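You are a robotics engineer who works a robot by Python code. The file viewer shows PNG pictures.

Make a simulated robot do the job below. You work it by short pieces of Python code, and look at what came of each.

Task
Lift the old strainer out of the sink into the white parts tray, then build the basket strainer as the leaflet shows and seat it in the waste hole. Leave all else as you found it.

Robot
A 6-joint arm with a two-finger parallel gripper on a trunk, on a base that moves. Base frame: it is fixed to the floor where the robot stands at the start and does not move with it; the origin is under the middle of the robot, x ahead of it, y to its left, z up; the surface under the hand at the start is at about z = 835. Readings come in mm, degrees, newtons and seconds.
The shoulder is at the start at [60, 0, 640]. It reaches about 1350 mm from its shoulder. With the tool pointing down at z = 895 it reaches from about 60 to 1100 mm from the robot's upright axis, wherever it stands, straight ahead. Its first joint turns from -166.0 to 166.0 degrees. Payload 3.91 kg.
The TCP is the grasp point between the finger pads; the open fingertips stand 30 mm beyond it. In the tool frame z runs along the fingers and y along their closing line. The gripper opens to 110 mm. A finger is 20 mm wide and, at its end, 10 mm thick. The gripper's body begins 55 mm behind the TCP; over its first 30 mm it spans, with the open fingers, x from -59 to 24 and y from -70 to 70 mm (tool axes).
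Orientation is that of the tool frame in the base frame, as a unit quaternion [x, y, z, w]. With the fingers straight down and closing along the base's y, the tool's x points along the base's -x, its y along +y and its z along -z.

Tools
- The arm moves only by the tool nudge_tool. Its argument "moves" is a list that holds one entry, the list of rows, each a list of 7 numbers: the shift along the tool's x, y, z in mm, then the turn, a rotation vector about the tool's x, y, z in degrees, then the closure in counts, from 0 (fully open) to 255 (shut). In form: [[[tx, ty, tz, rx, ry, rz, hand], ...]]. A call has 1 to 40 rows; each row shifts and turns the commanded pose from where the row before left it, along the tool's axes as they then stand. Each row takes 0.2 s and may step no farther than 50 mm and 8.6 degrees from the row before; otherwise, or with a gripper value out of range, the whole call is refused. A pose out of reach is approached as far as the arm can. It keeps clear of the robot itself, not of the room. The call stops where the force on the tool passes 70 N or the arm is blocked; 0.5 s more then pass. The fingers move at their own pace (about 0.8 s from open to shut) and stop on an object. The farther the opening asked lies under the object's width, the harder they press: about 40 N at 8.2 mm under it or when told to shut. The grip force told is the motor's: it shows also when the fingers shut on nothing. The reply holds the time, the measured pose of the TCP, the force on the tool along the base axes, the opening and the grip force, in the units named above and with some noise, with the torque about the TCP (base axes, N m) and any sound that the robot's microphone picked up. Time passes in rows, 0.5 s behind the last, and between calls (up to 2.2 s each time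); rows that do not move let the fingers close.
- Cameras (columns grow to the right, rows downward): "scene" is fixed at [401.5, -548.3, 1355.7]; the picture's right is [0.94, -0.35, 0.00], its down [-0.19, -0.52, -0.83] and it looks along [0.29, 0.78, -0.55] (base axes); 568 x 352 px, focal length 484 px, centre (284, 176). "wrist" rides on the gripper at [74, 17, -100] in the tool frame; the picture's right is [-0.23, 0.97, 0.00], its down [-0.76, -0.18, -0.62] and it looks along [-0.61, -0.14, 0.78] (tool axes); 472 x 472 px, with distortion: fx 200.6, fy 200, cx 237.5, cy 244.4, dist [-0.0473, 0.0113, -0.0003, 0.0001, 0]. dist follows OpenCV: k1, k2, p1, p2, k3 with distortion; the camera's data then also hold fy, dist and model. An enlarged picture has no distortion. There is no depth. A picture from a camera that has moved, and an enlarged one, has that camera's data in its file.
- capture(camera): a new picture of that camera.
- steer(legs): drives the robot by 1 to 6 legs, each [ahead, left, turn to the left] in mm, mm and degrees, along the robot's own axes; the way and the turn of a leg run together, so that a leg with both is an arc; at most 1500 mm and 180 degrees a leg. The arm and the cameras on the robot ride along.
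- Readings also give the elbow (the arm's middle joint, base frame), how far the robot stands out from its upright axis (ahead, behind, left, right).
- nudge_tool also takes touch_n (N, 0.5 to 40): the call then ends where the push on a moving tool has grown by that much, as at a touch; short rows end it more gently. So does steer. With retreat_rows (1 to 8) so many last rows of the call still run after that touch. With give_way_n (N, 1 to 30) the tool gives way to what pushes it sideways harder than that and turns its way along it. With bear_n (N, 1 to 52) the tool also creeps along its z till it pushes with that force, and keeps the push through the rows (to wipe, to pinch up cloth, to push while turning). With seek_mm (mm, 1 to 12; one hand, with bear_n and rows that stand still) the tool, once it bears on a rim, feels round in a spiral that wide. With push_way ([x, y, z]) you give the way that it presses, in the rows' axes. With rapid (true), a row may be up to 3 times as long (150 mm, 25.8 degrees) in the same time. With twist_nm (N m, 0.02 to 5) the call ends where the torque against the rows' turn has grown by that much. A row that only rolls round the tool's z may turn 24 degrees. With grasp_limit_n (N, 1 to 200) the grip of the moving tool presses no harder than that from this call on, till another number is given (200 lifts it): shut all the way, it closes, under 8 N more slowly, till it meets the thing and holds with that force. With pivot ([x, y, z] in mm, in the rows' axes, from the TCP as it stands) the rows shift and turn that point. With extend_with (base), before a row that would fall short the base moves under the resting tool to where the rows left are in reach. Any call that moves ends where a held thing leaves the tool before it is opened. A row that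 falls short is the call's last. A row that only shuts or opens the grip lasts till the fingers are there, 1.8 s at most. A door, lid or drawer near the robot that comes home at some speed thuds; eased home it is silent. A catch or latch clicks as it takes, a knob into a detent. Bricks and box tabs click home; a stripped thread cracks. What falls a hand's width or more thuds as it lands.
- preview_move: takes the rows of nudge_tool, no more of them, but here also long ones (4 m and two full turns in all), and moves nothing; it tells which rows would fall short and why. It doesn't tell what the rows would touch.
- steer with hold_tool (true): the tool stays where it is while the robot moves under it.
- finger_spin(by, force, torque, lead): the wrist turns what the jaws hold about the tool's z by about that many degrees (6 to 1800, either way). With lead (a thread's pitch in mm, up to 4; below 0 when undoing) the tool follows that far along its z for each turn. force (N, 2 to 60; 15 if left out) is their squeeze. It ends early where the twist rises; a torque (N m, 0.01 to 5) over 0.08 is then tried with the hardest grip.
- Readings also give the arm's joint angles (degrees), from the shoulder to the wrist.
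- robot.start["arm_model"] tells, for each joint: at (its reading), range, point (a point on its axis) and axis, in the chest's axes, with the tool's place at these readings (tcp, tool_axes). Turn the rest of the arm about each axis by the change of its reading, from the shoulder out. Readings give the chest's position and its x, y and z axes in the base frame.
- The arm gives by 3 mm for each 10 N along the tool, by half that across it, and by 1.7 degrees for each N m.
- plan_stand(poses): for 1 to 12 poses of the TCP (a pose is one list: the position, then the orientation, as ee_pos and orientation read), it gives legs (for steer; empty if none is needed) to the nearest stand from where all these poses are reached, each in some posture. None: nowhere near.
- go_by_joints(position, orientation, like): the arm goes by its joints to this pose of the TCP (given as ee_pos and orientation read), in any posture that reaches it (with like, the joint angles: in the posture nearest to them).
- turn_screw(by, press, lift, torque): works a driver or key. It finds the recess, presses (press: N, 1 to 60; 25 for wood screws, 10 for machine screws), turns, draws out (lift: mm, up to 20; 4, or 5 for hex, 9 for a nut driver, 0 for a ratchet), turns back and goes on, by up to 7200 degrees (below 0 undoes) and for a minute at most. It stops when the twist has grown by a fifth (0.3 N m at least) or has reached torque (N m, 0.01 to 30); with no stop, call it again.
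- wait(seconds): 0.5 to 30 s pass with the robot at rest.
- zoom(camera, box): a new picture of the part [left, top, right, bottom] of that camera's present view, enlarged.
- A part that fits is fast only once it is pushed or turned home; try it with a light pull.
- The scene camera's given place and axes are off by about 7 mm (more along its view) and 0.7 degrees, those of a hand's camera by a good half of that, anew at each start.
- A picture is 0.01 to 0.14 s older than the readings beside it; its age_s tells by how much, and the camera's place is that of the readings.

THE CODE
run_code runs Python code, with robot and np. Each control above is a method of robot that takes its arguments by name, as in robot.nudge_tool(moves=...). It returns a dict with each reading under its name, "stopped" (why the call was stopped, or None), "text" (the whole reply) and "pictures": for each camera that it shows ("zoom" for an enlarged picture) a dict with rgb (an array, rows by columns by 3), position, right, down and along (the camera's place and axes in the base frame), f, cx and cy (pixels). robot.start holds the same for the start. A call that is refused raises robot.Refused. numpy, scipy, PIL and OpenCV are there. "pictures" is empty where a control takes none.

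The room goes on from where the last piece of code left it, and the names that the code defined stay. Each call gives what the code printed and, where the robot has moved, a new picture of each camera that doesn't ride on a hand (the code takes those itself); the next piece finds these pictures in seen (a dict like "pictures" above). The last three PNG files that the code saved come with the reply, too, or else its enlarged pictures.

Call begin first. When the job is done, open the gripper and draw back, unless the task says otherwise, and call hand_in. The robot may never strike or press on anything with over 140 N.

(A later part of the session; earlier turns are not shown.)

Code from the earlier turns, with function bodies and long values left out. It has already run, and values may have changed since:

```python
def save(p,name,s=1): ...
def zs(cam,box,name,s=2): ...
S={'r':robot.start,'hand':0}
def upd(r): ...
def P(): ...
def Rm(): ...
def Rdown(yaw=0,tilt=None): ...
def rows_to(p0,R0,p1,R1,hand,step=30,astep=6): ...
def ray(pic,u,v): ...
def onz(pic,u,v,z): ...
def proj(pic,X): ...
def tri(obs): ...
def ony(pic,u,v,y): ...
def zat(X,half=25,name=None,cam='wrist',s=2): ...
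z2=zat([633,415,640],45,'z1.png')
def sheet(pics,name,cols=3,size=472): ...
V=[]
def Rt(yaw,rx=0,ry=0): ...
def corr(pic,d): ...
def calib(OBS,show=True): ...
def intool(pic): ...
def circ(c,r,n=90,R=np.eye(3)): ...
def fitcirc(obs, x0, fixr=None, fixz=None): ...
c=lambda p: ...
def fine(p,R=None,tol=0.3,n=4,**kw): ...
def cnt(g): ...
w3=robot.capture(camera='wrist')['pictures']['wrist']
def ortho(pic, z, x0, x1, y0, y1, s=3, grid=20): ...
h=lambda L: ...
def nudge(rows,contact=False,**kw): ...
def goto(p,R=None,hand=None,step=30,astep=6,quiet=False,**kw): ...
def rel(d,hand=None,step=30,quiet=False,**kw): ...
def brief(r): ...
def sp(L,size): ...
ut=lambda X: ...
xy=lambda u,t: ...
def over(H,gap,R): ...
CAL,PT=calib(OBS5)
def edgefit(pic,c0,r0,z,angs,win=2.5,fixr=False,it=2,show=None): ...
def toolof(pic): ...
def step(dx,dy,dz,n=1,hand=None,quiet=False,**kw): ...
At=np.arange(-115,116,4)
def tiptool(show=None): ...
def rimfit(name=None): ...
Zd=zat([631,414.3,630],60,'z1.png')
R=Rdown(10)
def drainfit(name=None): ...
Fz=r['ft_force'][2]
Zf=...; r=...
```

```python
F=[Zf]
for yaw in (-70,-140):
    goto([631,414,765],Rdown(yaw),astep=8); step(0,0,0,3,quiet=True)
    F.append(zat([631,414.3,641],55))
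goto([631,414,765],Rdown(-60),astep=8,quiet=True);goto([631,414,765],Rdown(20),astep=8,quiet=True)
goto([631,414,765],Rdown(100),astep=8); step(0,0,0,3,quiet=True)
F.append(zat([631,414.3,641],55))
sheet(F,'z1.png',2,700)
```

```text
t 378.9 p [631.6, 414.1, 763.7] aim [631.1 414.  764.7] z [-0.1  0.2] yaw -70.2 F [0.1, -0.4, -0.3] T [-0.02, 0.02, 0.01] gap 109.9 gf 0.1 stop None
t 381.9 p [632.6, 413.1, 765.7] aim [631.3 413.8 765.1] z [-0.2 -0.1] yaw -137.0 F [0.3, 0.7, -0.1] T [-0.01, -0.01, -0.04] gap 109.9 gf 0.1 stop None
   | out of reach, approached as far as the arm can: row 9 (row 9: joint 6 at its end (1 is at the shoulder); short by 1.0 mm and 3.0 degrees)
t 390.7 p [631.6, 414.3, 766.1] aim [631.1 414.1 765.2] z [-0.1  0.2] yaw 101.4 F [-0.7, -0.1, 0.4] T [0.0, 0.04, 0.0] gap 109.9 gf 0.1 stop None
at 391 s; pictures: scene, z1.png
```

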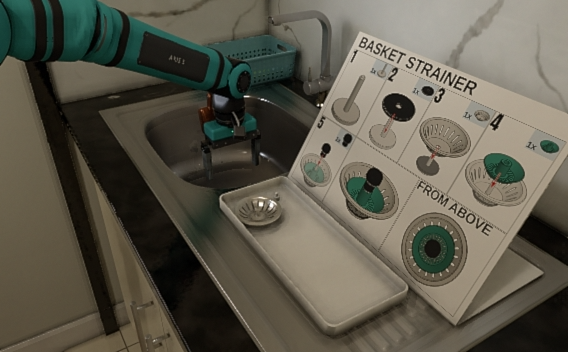

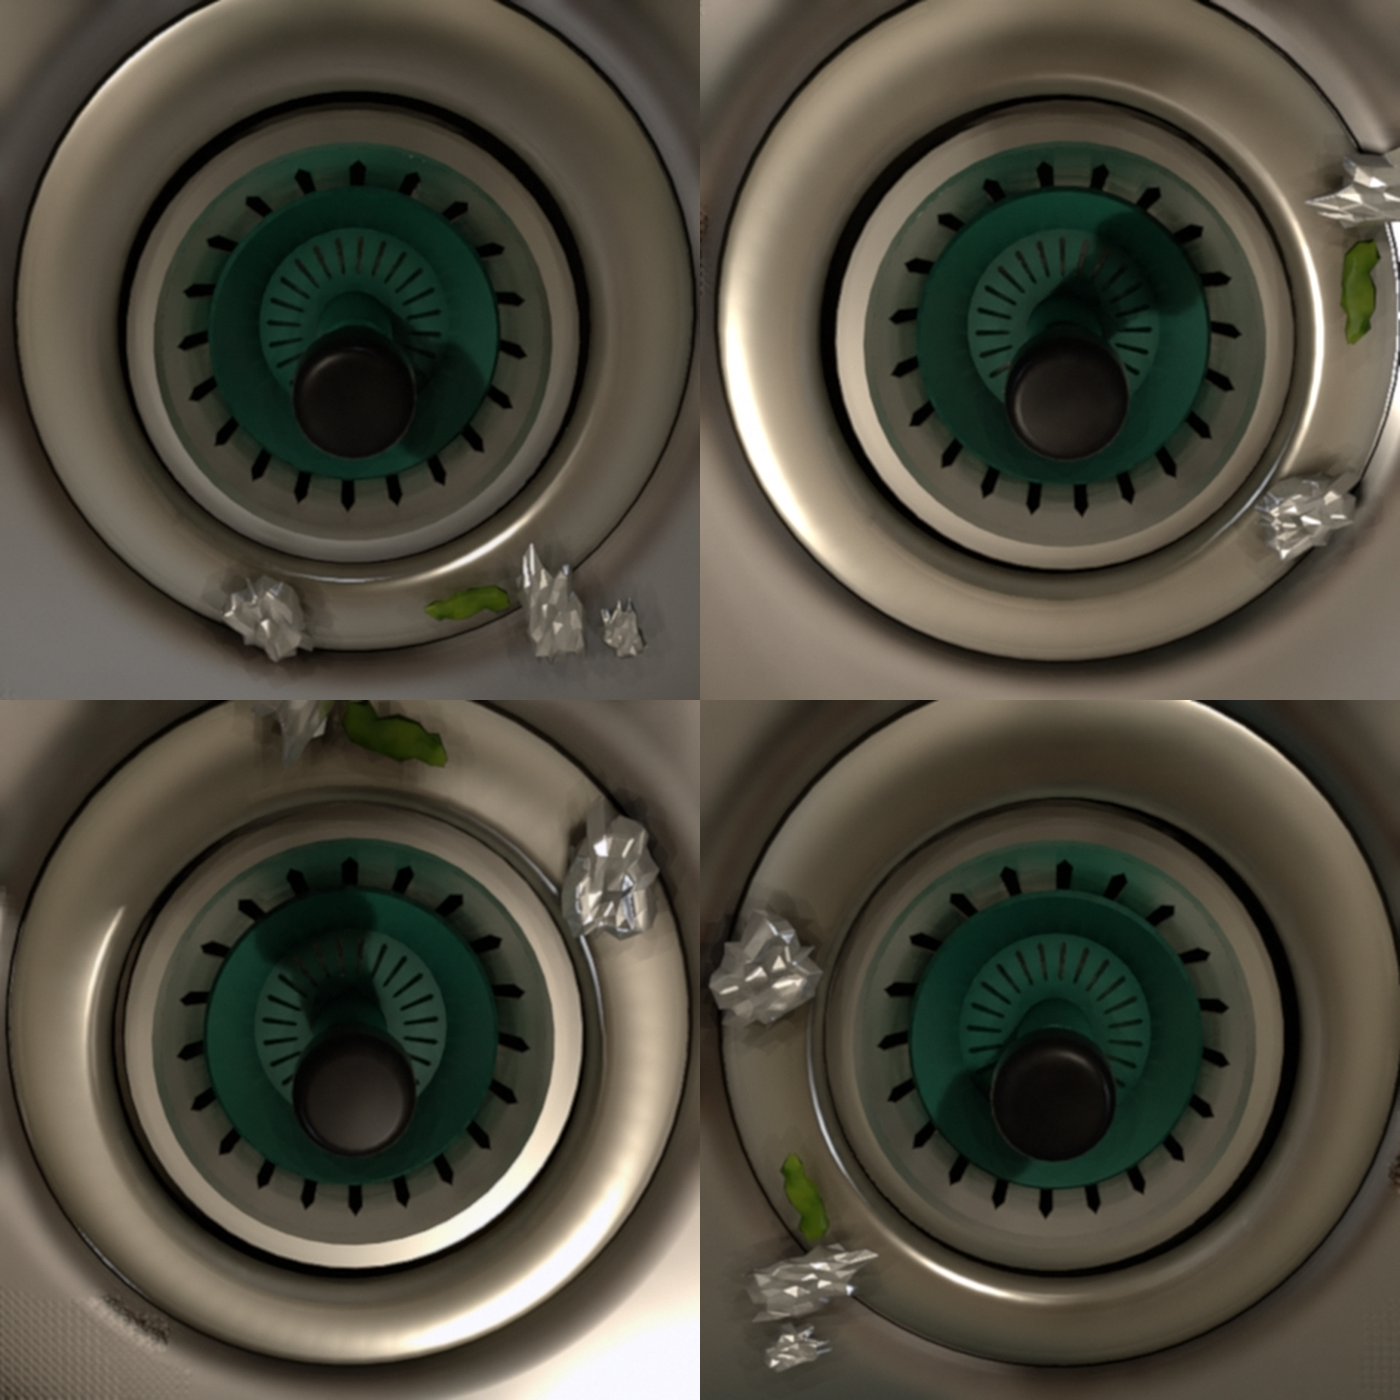

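```python
kn=sp([(354,398),(1067,399),(353,1095),(1052,1101)],700)
rows=[];rhs=[];rows2=[];rhs2=[]
for w,k in zip(F,kn):
    q=c(w)
    fl=edgefit(q,[631,414],60,642,np.arange(0,360,4),win=3.5)[0]
    inn=edgefit(q,fl[:2]+[1,0],35.6,638,np.arange(0,360,4),win=2.0,show='z1.png')[0]
    kk=onz(q,*k,657)
    d=np.r_[fl[:2],642]-q['position']; s=d[:2]/d[2]
    print('flange',fl,'ring-flange',inn[:2]-fl[:2],round(inn[2],2),'knob-flange',kk[:2]-fl[:2])
    for i in range(2):
        e=np.zeros(3);e[i]=1;e[2]=-s[i]
        rows.append(e);rhs.append((inn[:2]-fl[:2])[i]);rhs2.append((kk[:2]-fl[:2])[i])
print('ring dx,dy,dz',np.linalg.lstsq(np.array(rows),np.array(rhs),rcond=None)[0],'knob',np.linalg.lstsq(np.array(rows),np.array(rhs2),rcond=None)[0])
# the old strainer, the same way
rows=[];rhs=[]
for w in V[:4]:
    q=c(w)
    fl=edgefit(q,[631,414],60,642,np.arange(0,360,4),win=3.5)[0]
    inn=edgefit(q,fl[:2],41.5,638,np.arange(0,360,4),win=1.5)[0]
    print(fl,inn[:2]-fl[:2],inn[2])
```

```text
flange [630.82 413.91  59.4 ] ring-flange [ 0.41 -0.5 ] 35.58 knob-flange [-0.04 -0.16]
flange [630.86 412.83  59.7 ] ring-flange [0.89 0.42] 35.77 knob-flange [1.25 1.06]
flange [627.61 414.22  59.43] ring-flange [1.94 0.17] 35.71 knob-flange [2.8  0.58]
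flange [630.27 416.58  59.49] ring-flange [ 1.2  -1.01] 35.87 knob-flange [ 1.67 -1.4 ]
ring dx,dy,dz [ 1.16 -0.34 -2.19] knob [ 1.51 -0.17 -3.86]
[631.35 414.52  59.29] [-1.19  0.15] 41.31015822330616
[632.21 415.52  59.31] [-0.49 -1.08] 40.97635160654038
[631.83 412.49  59.52] [-0.67  0.59] 41.0505914831258
[630.92 413.88  59.66] [0.35 0.42] 41.14510891982332
at 391 s; pictures: z1.png
```

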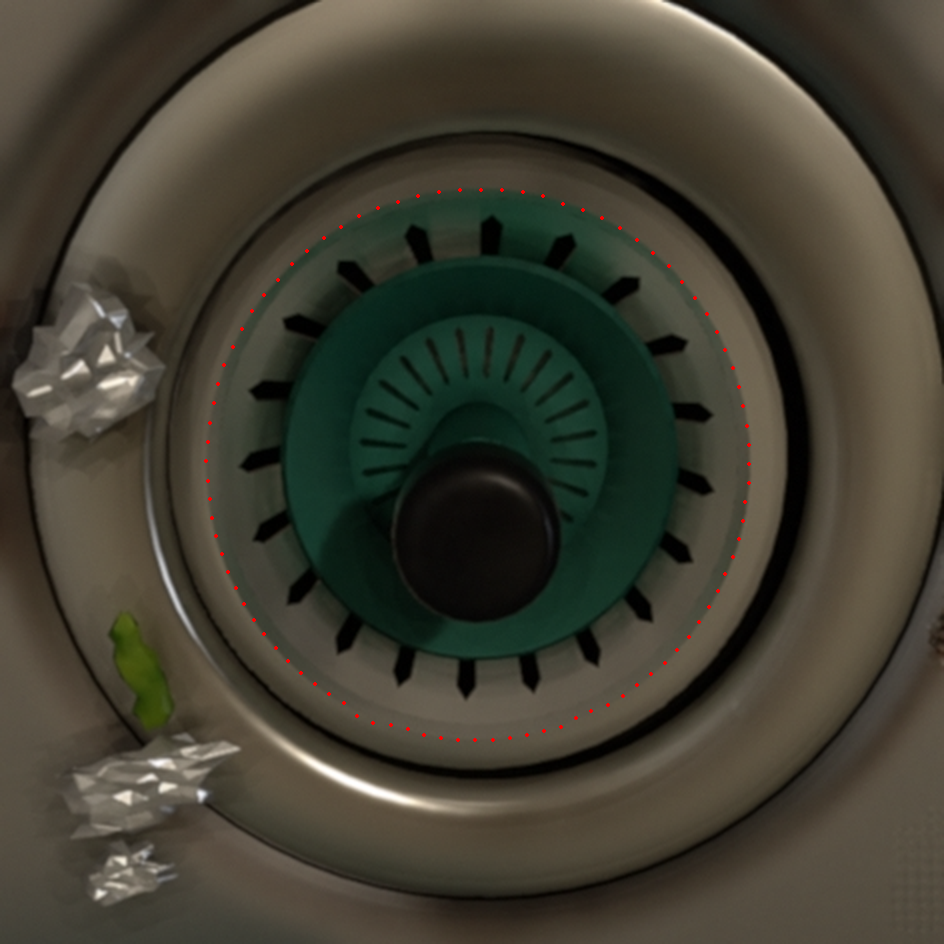

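```python
goto([632,414,765],Rdown(10),astep=8,hand=cnt(29))
goto([632,414,700],Rdown(10),step=8); step(0,0,0,2,quiet=True)
def fl_ring(hz):
    z=zat(P()+[0,0,-40],110); q=corr(intool(z),CAL)
    f=edgefit(q,[0,0],60,hz,At,win=3.5)[0]
    zf_=(hz+100)*59.5/f[2]-100     # depth from the flange's known radius
    f=edgefit(q,f[:2],59.5,zf_,At,win=3.5)[0]
    g=edgefit(q,f[:2]+[-1,0],35.6,zf_+6,np.arange(-100,101,4),win=2)[0]
    print('flange',f,'depth',round(zf_,2),'ring',g,'ring-flange',g[:2]-f[:2]); return f,g,zf_,z
f,g,zf_,z=fl_ring(58)
step(g[0]+0.3,g[1]+0.3,0,quiet=True)
r=step(0,0,S['cp'][2]-677.3,8,touch_n=5)
f,g,zf_,z=fl_ring(35); save(z,'z1.png',2)
```

```text
t 394.3 p [631.9, 413.6, 765.1] aim [632.  413.9 765. ] z [-0.   0.1] yaw 10.8 F [0.2, -0.2, -0.3] T [-0.04, -0.03, -0.02] gap 29.0 gf 0.0 stop None
t 396.6 p [631.5, 414.4, 700.6] aim [631.9 414.1 700.1] z [-0.1  0.1] yaw 10.8 F [-0.1, -0.7, 0.4] T [0.0, 0.0, -0.01] gap 29.0 gf 0.1 stop None
flange [ 0.57 -0.83 59.49] depth 57.1 ring [-0.56 -1.21 35.94] ring-flange [-1.13 -0.39]
t 399.6 p [632.3, 412.5, 676.6] aim [632.2 413.3 677.2] z [-0.   0.1] yaw 10.8 F [0.3, -0.1, -0.2] T [-0.02, 0.0, 0.03] gap 29.0 gf 0.0 stop None
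flange [ 1.51  0.65 59.49] depth 33.62 ring [ 0.46  0.19 36.02] ring-flange [-1.06 -0.46]
at 400 s; pictures: scene, z1.png
```

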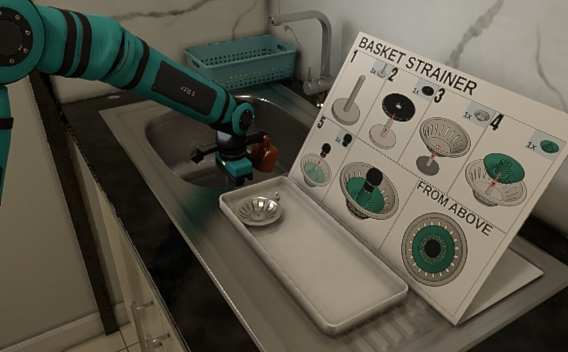

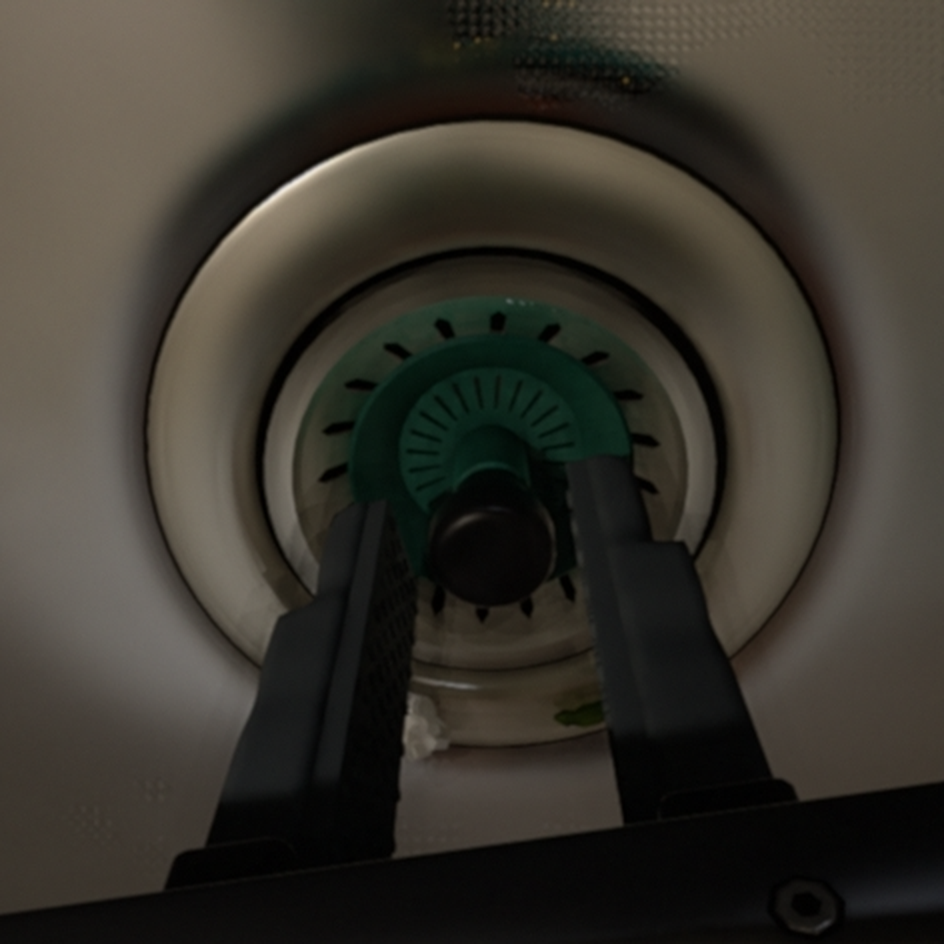

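```python
step(0,0.4,0,quiet=True)
r=nudge([[0,0,0,0,0,0,255]]*3,grasp_limit_n=25,contact=True); brief(r)
fl_ring(34)
step(0,0,-2.5,2,contact=True); f,g,zf_,z=fl_ring(36)
step(1.1,0.4,0,contact=True)
step(0,0,6,6,contact=True); r=step(0,0,0,3,contact=True)
f,g,zf_,z=fl_ring(34)
step(0,0,-2.5,3,contact=True)
f,g,zf_,z=fl_ring(34); save(z,'z1.png',2)
```

```text
t 401.0 p [633.2, 413.0, 677.9] aim [632.1 413.5 677. ] z [-0.1 -0.1] yaw 10.9 F [0.6, -1.3, 1.0] T [-0.06, 0.0, 0.0] gap 19.5 gf 22.3 stop None
   | mean force: [0.08, -0.15, 0.93]
flange [ 1.46  0.19 59.5 ] depth 33.89 ring [ 0.93 -0.24 35.92] ring-flange [-0.53 -0.43]
t 401.8 p [632.0, 413.2, 679.1] aim [632.1 413.5 679.5] z [-0.2 -0.1] yaw 10.9 F [-0.3, -0.5, -1.5] T [0.01, -0.05, 0.01] gap 19.5 gf 21.6 stop None
flange [ 0.84  0.01 59.51] depth 36.28 ring [-0.4  -0.51 36.55] ring-flange [-1.24 -0.52]
t 402.4 p [631.5, 413.3, 679.3] aim [630.9 413.7 679.5] z [-0.2 -0.1] yaw 10.9 F [0.6, 0.0, -1.2] T [0.03, -0.03, 0.01] gap 19.5 gf 22.4 stop None
t 403.7 p [631.9, 412.6, 677.2] aim [630.9 413.7 673.5] z [-0.2 -0.1] yaw 10.8 F [-0.4, 0.6, 7.3] T [-0.03, 0.0, -0.02] gap 19.5 gf 22.5 stop None
t 404.4 p [631.7, 412.7, 677.2] aim [630.9 413.7 673.5] z [-0.1 -0.1] yaw 10.8 F [0.7, 0.0, 8.9] T [-0.08, 0.0, 0.02] gap 19.5 gf 22.7 stop None
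   | mean force: [0.08, -0.44, 8.76]
flange [ 0.19 -0.1  59.51] depth 33.79 ring [ 0.98 -0.23 35.89] ring-flange [ 0.78 -0.14]
t 405.1 p [631.9, 412.7, 677.2] aim [630.9 413.7 676. ] z [-0.2 -0.1] yaw 10.8 F [0.1, -0.6, 6.1] T [-0.04, 0.02, 0.02] gap 19.5 gf 22.6 stop None
flange [ 0.26 -0.08 59.53] depth 33.81 ring [ 0.98 -0.24 35.9 ] ring-flange [ 0.71 -0.15]
at 405 s; pictures: scene, z1.png
```

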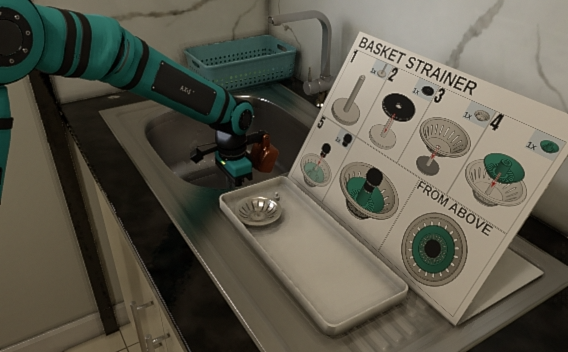

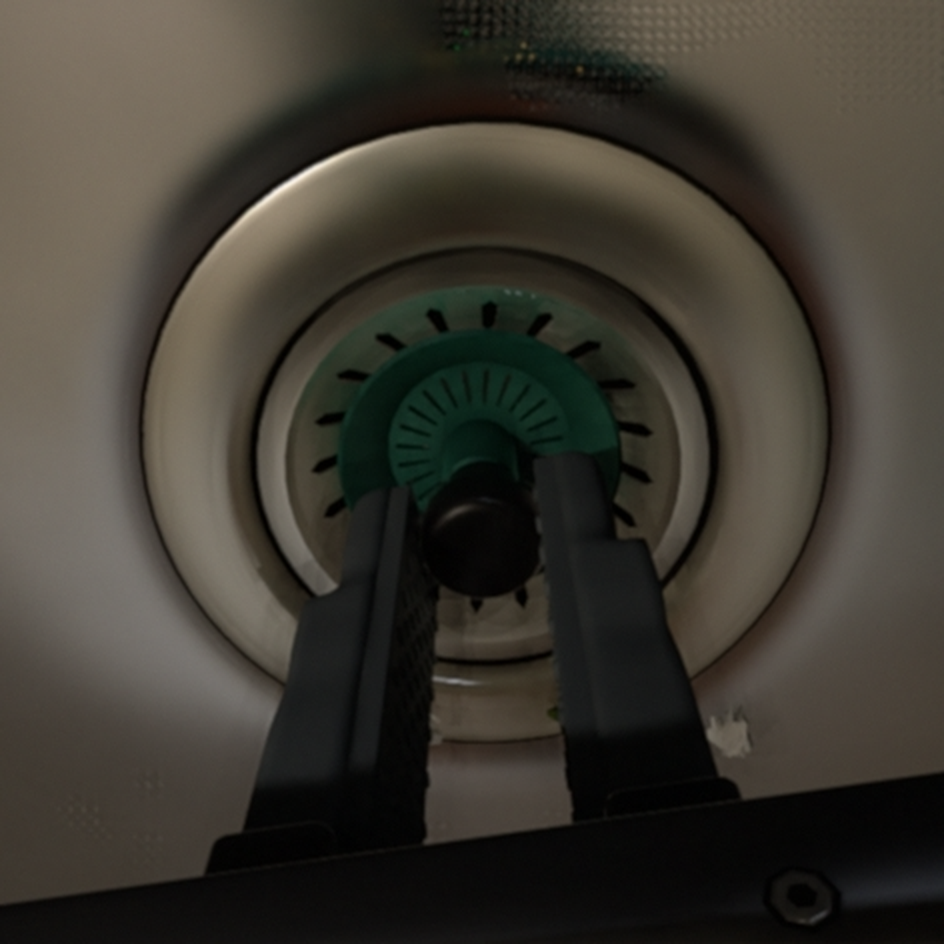

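```python
step(0,0,-1,1,contact=True,quiet=True)
step(0,0,0,4,hand=cnt(27),contact=True)
step(0,0,0,2,hand=cnt(40),contact=True,quiet=True)
step(0,0,-45,8)
goto([625,414,770],Rdown(10),hand=0,step=12); step(0,0,0,3,quiet=True)
Zf=zat([631,414.3,641],55,'z1.png')
goto([560,400,850],Rdown(10),step=20)
goto([550,360,1000],Rdown(10),step=25)
goto([540,200,1060],Rdown(0),step=25); step(0,0,0,3)
w=robot.capture(camera='wrist')['pictures']['wrist']; save(w,'w.png',2)
zs('scene',[200,150,430,340],'z2.png')
```

```text
t 407.2 p [631.5, 412.2, 677.4] aim [630.9 413.7 677. ] z [-0.1  0.2] yaw 10.8 F [0.4, -0.4, 0.8] T [0.0, 0.02, -0.02] gap 26.4 gf 0.1 stop None
   | mean force: [0.05, -0.13, 0.43]
t 410.0 p [631.3, 412.2, 720.7] aim [631.  413.3 721.8] z [-0.1  0.1] yaw 10.8 F [0.1, 0.0, 0.1] T [-0.02, -0.02, 0.0] gap 40.4 gf 0.1 stop None
t 411.6 p [624.5, 414.1, 769.9] aim [624.9 414.  770. ] z [-0.1 -0.1] yaw 10.0 F [0.7, 0.4, -0.1] T [0.0, 0.03, 0.01] gap 109.7 gf 0.1 stop None
t 414.2 p [561.2, 400.9, 848.4] aim [560.2 400.2 849.7] z [-0.1 -0.1] yaw 10.0 F [-0.2, -0.4, 0.3] T [-0.01, 0.01, 0.02] gap 109.7 gf 0.1 stop None
t 416.2 p [551.5, 359.5, 1000.6] aim [ 550.3  359.9 1000.1] z [-0.1 -0.1] yaw 10.0 F [0.0, -0.2, -0.5] T [0.01, -0.04, -0.02] gap 109.7 gf 0.0 stop None
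t 418.1 p [539.0, 200.7, 1059.7] aim [ 539.8  200.1 1059.9] z [-0.1  0.1] yaw -0.0 F [-0.6, -0.8, -1.2] T [-0.01, -0.01, 0.0] gap 109.7 gf 0.1 stop None
t 418.7 p [538.9, 200.8, 1059.7] aim [ 539.6  200.3 1059.9] z [-0.2 -0.1] yaw 0.0 F [0.1, 0.8, -0.6] T [-0.02, 0.0, 0.0] gap 109.7 gf 0.0 stop None
   | mean force: [-0.17, 0.17, 0.15]
at 419 s; pictures: scene, z1.png, w.png, z2.png
```

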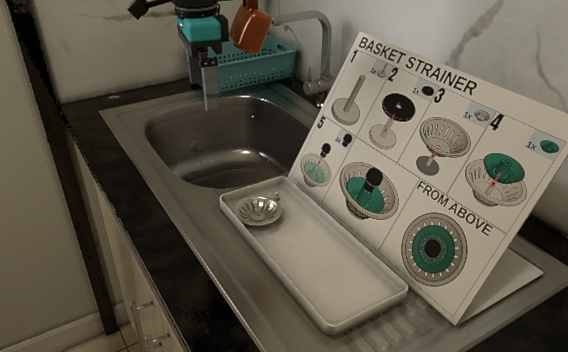

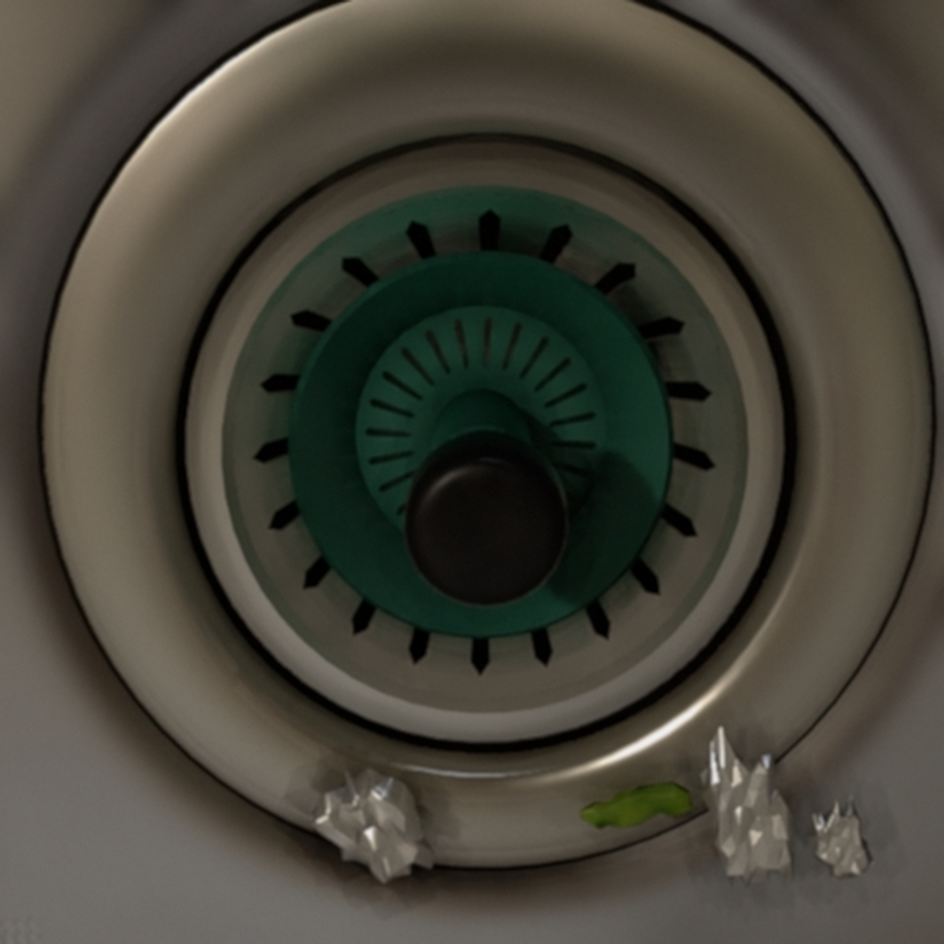

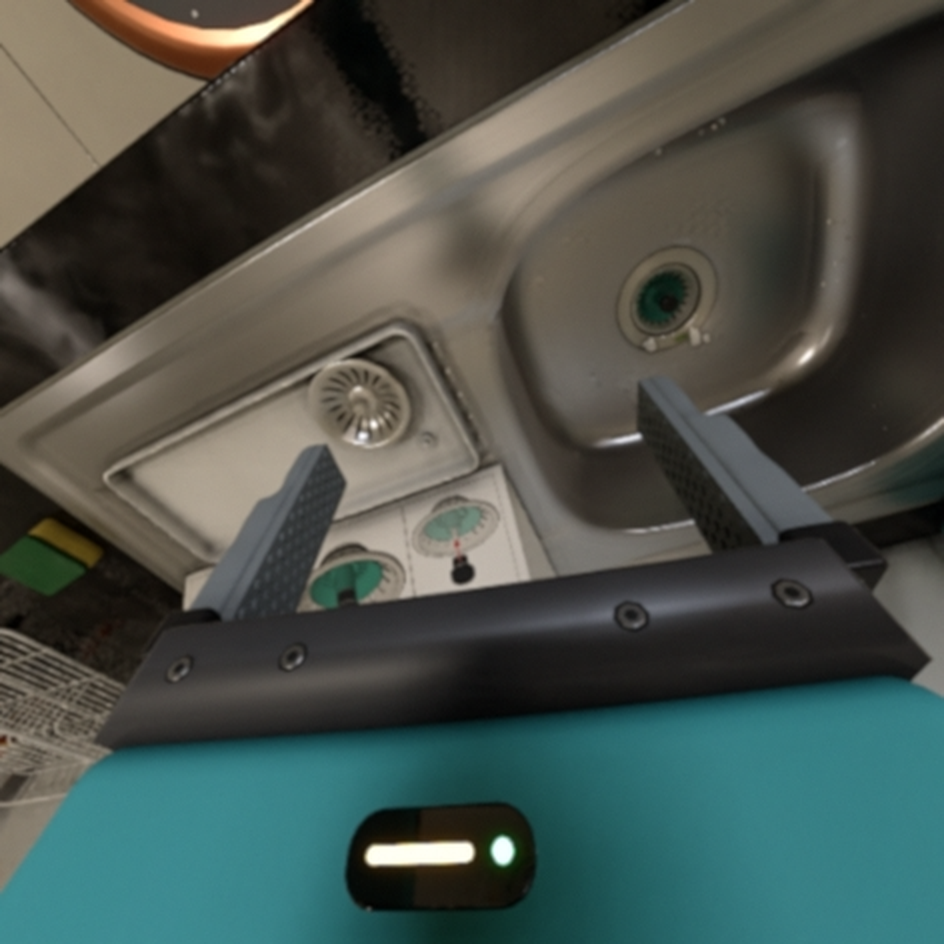

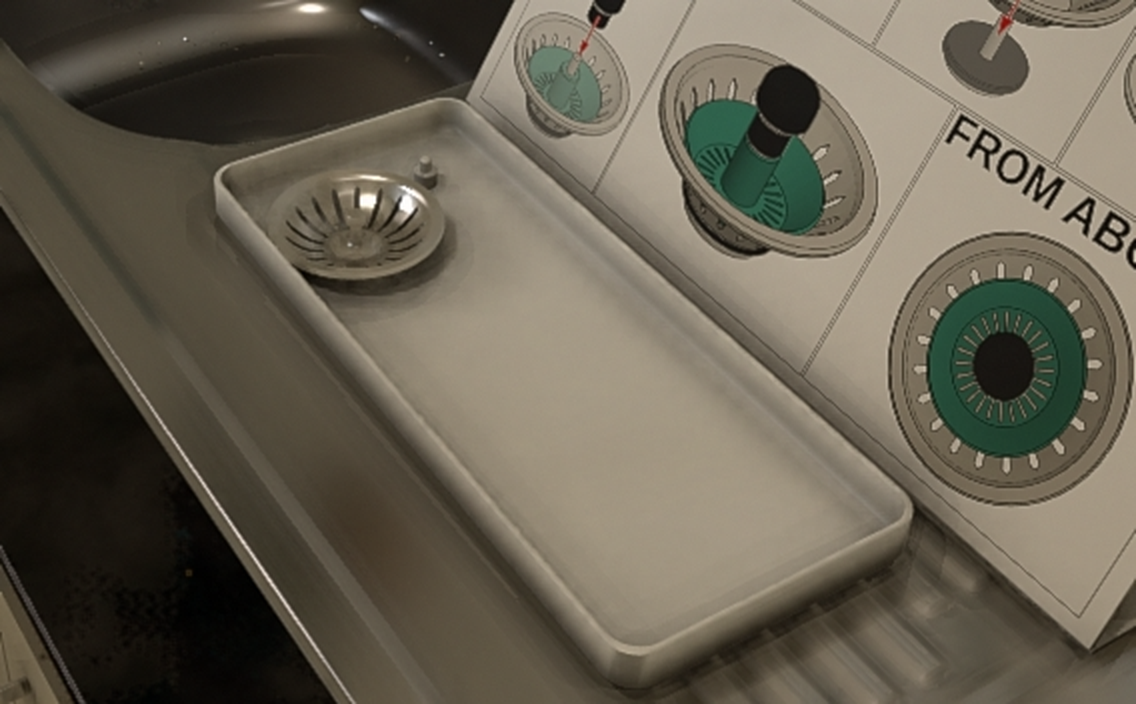

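Request:
hand_in()

```text
Handed in.
```

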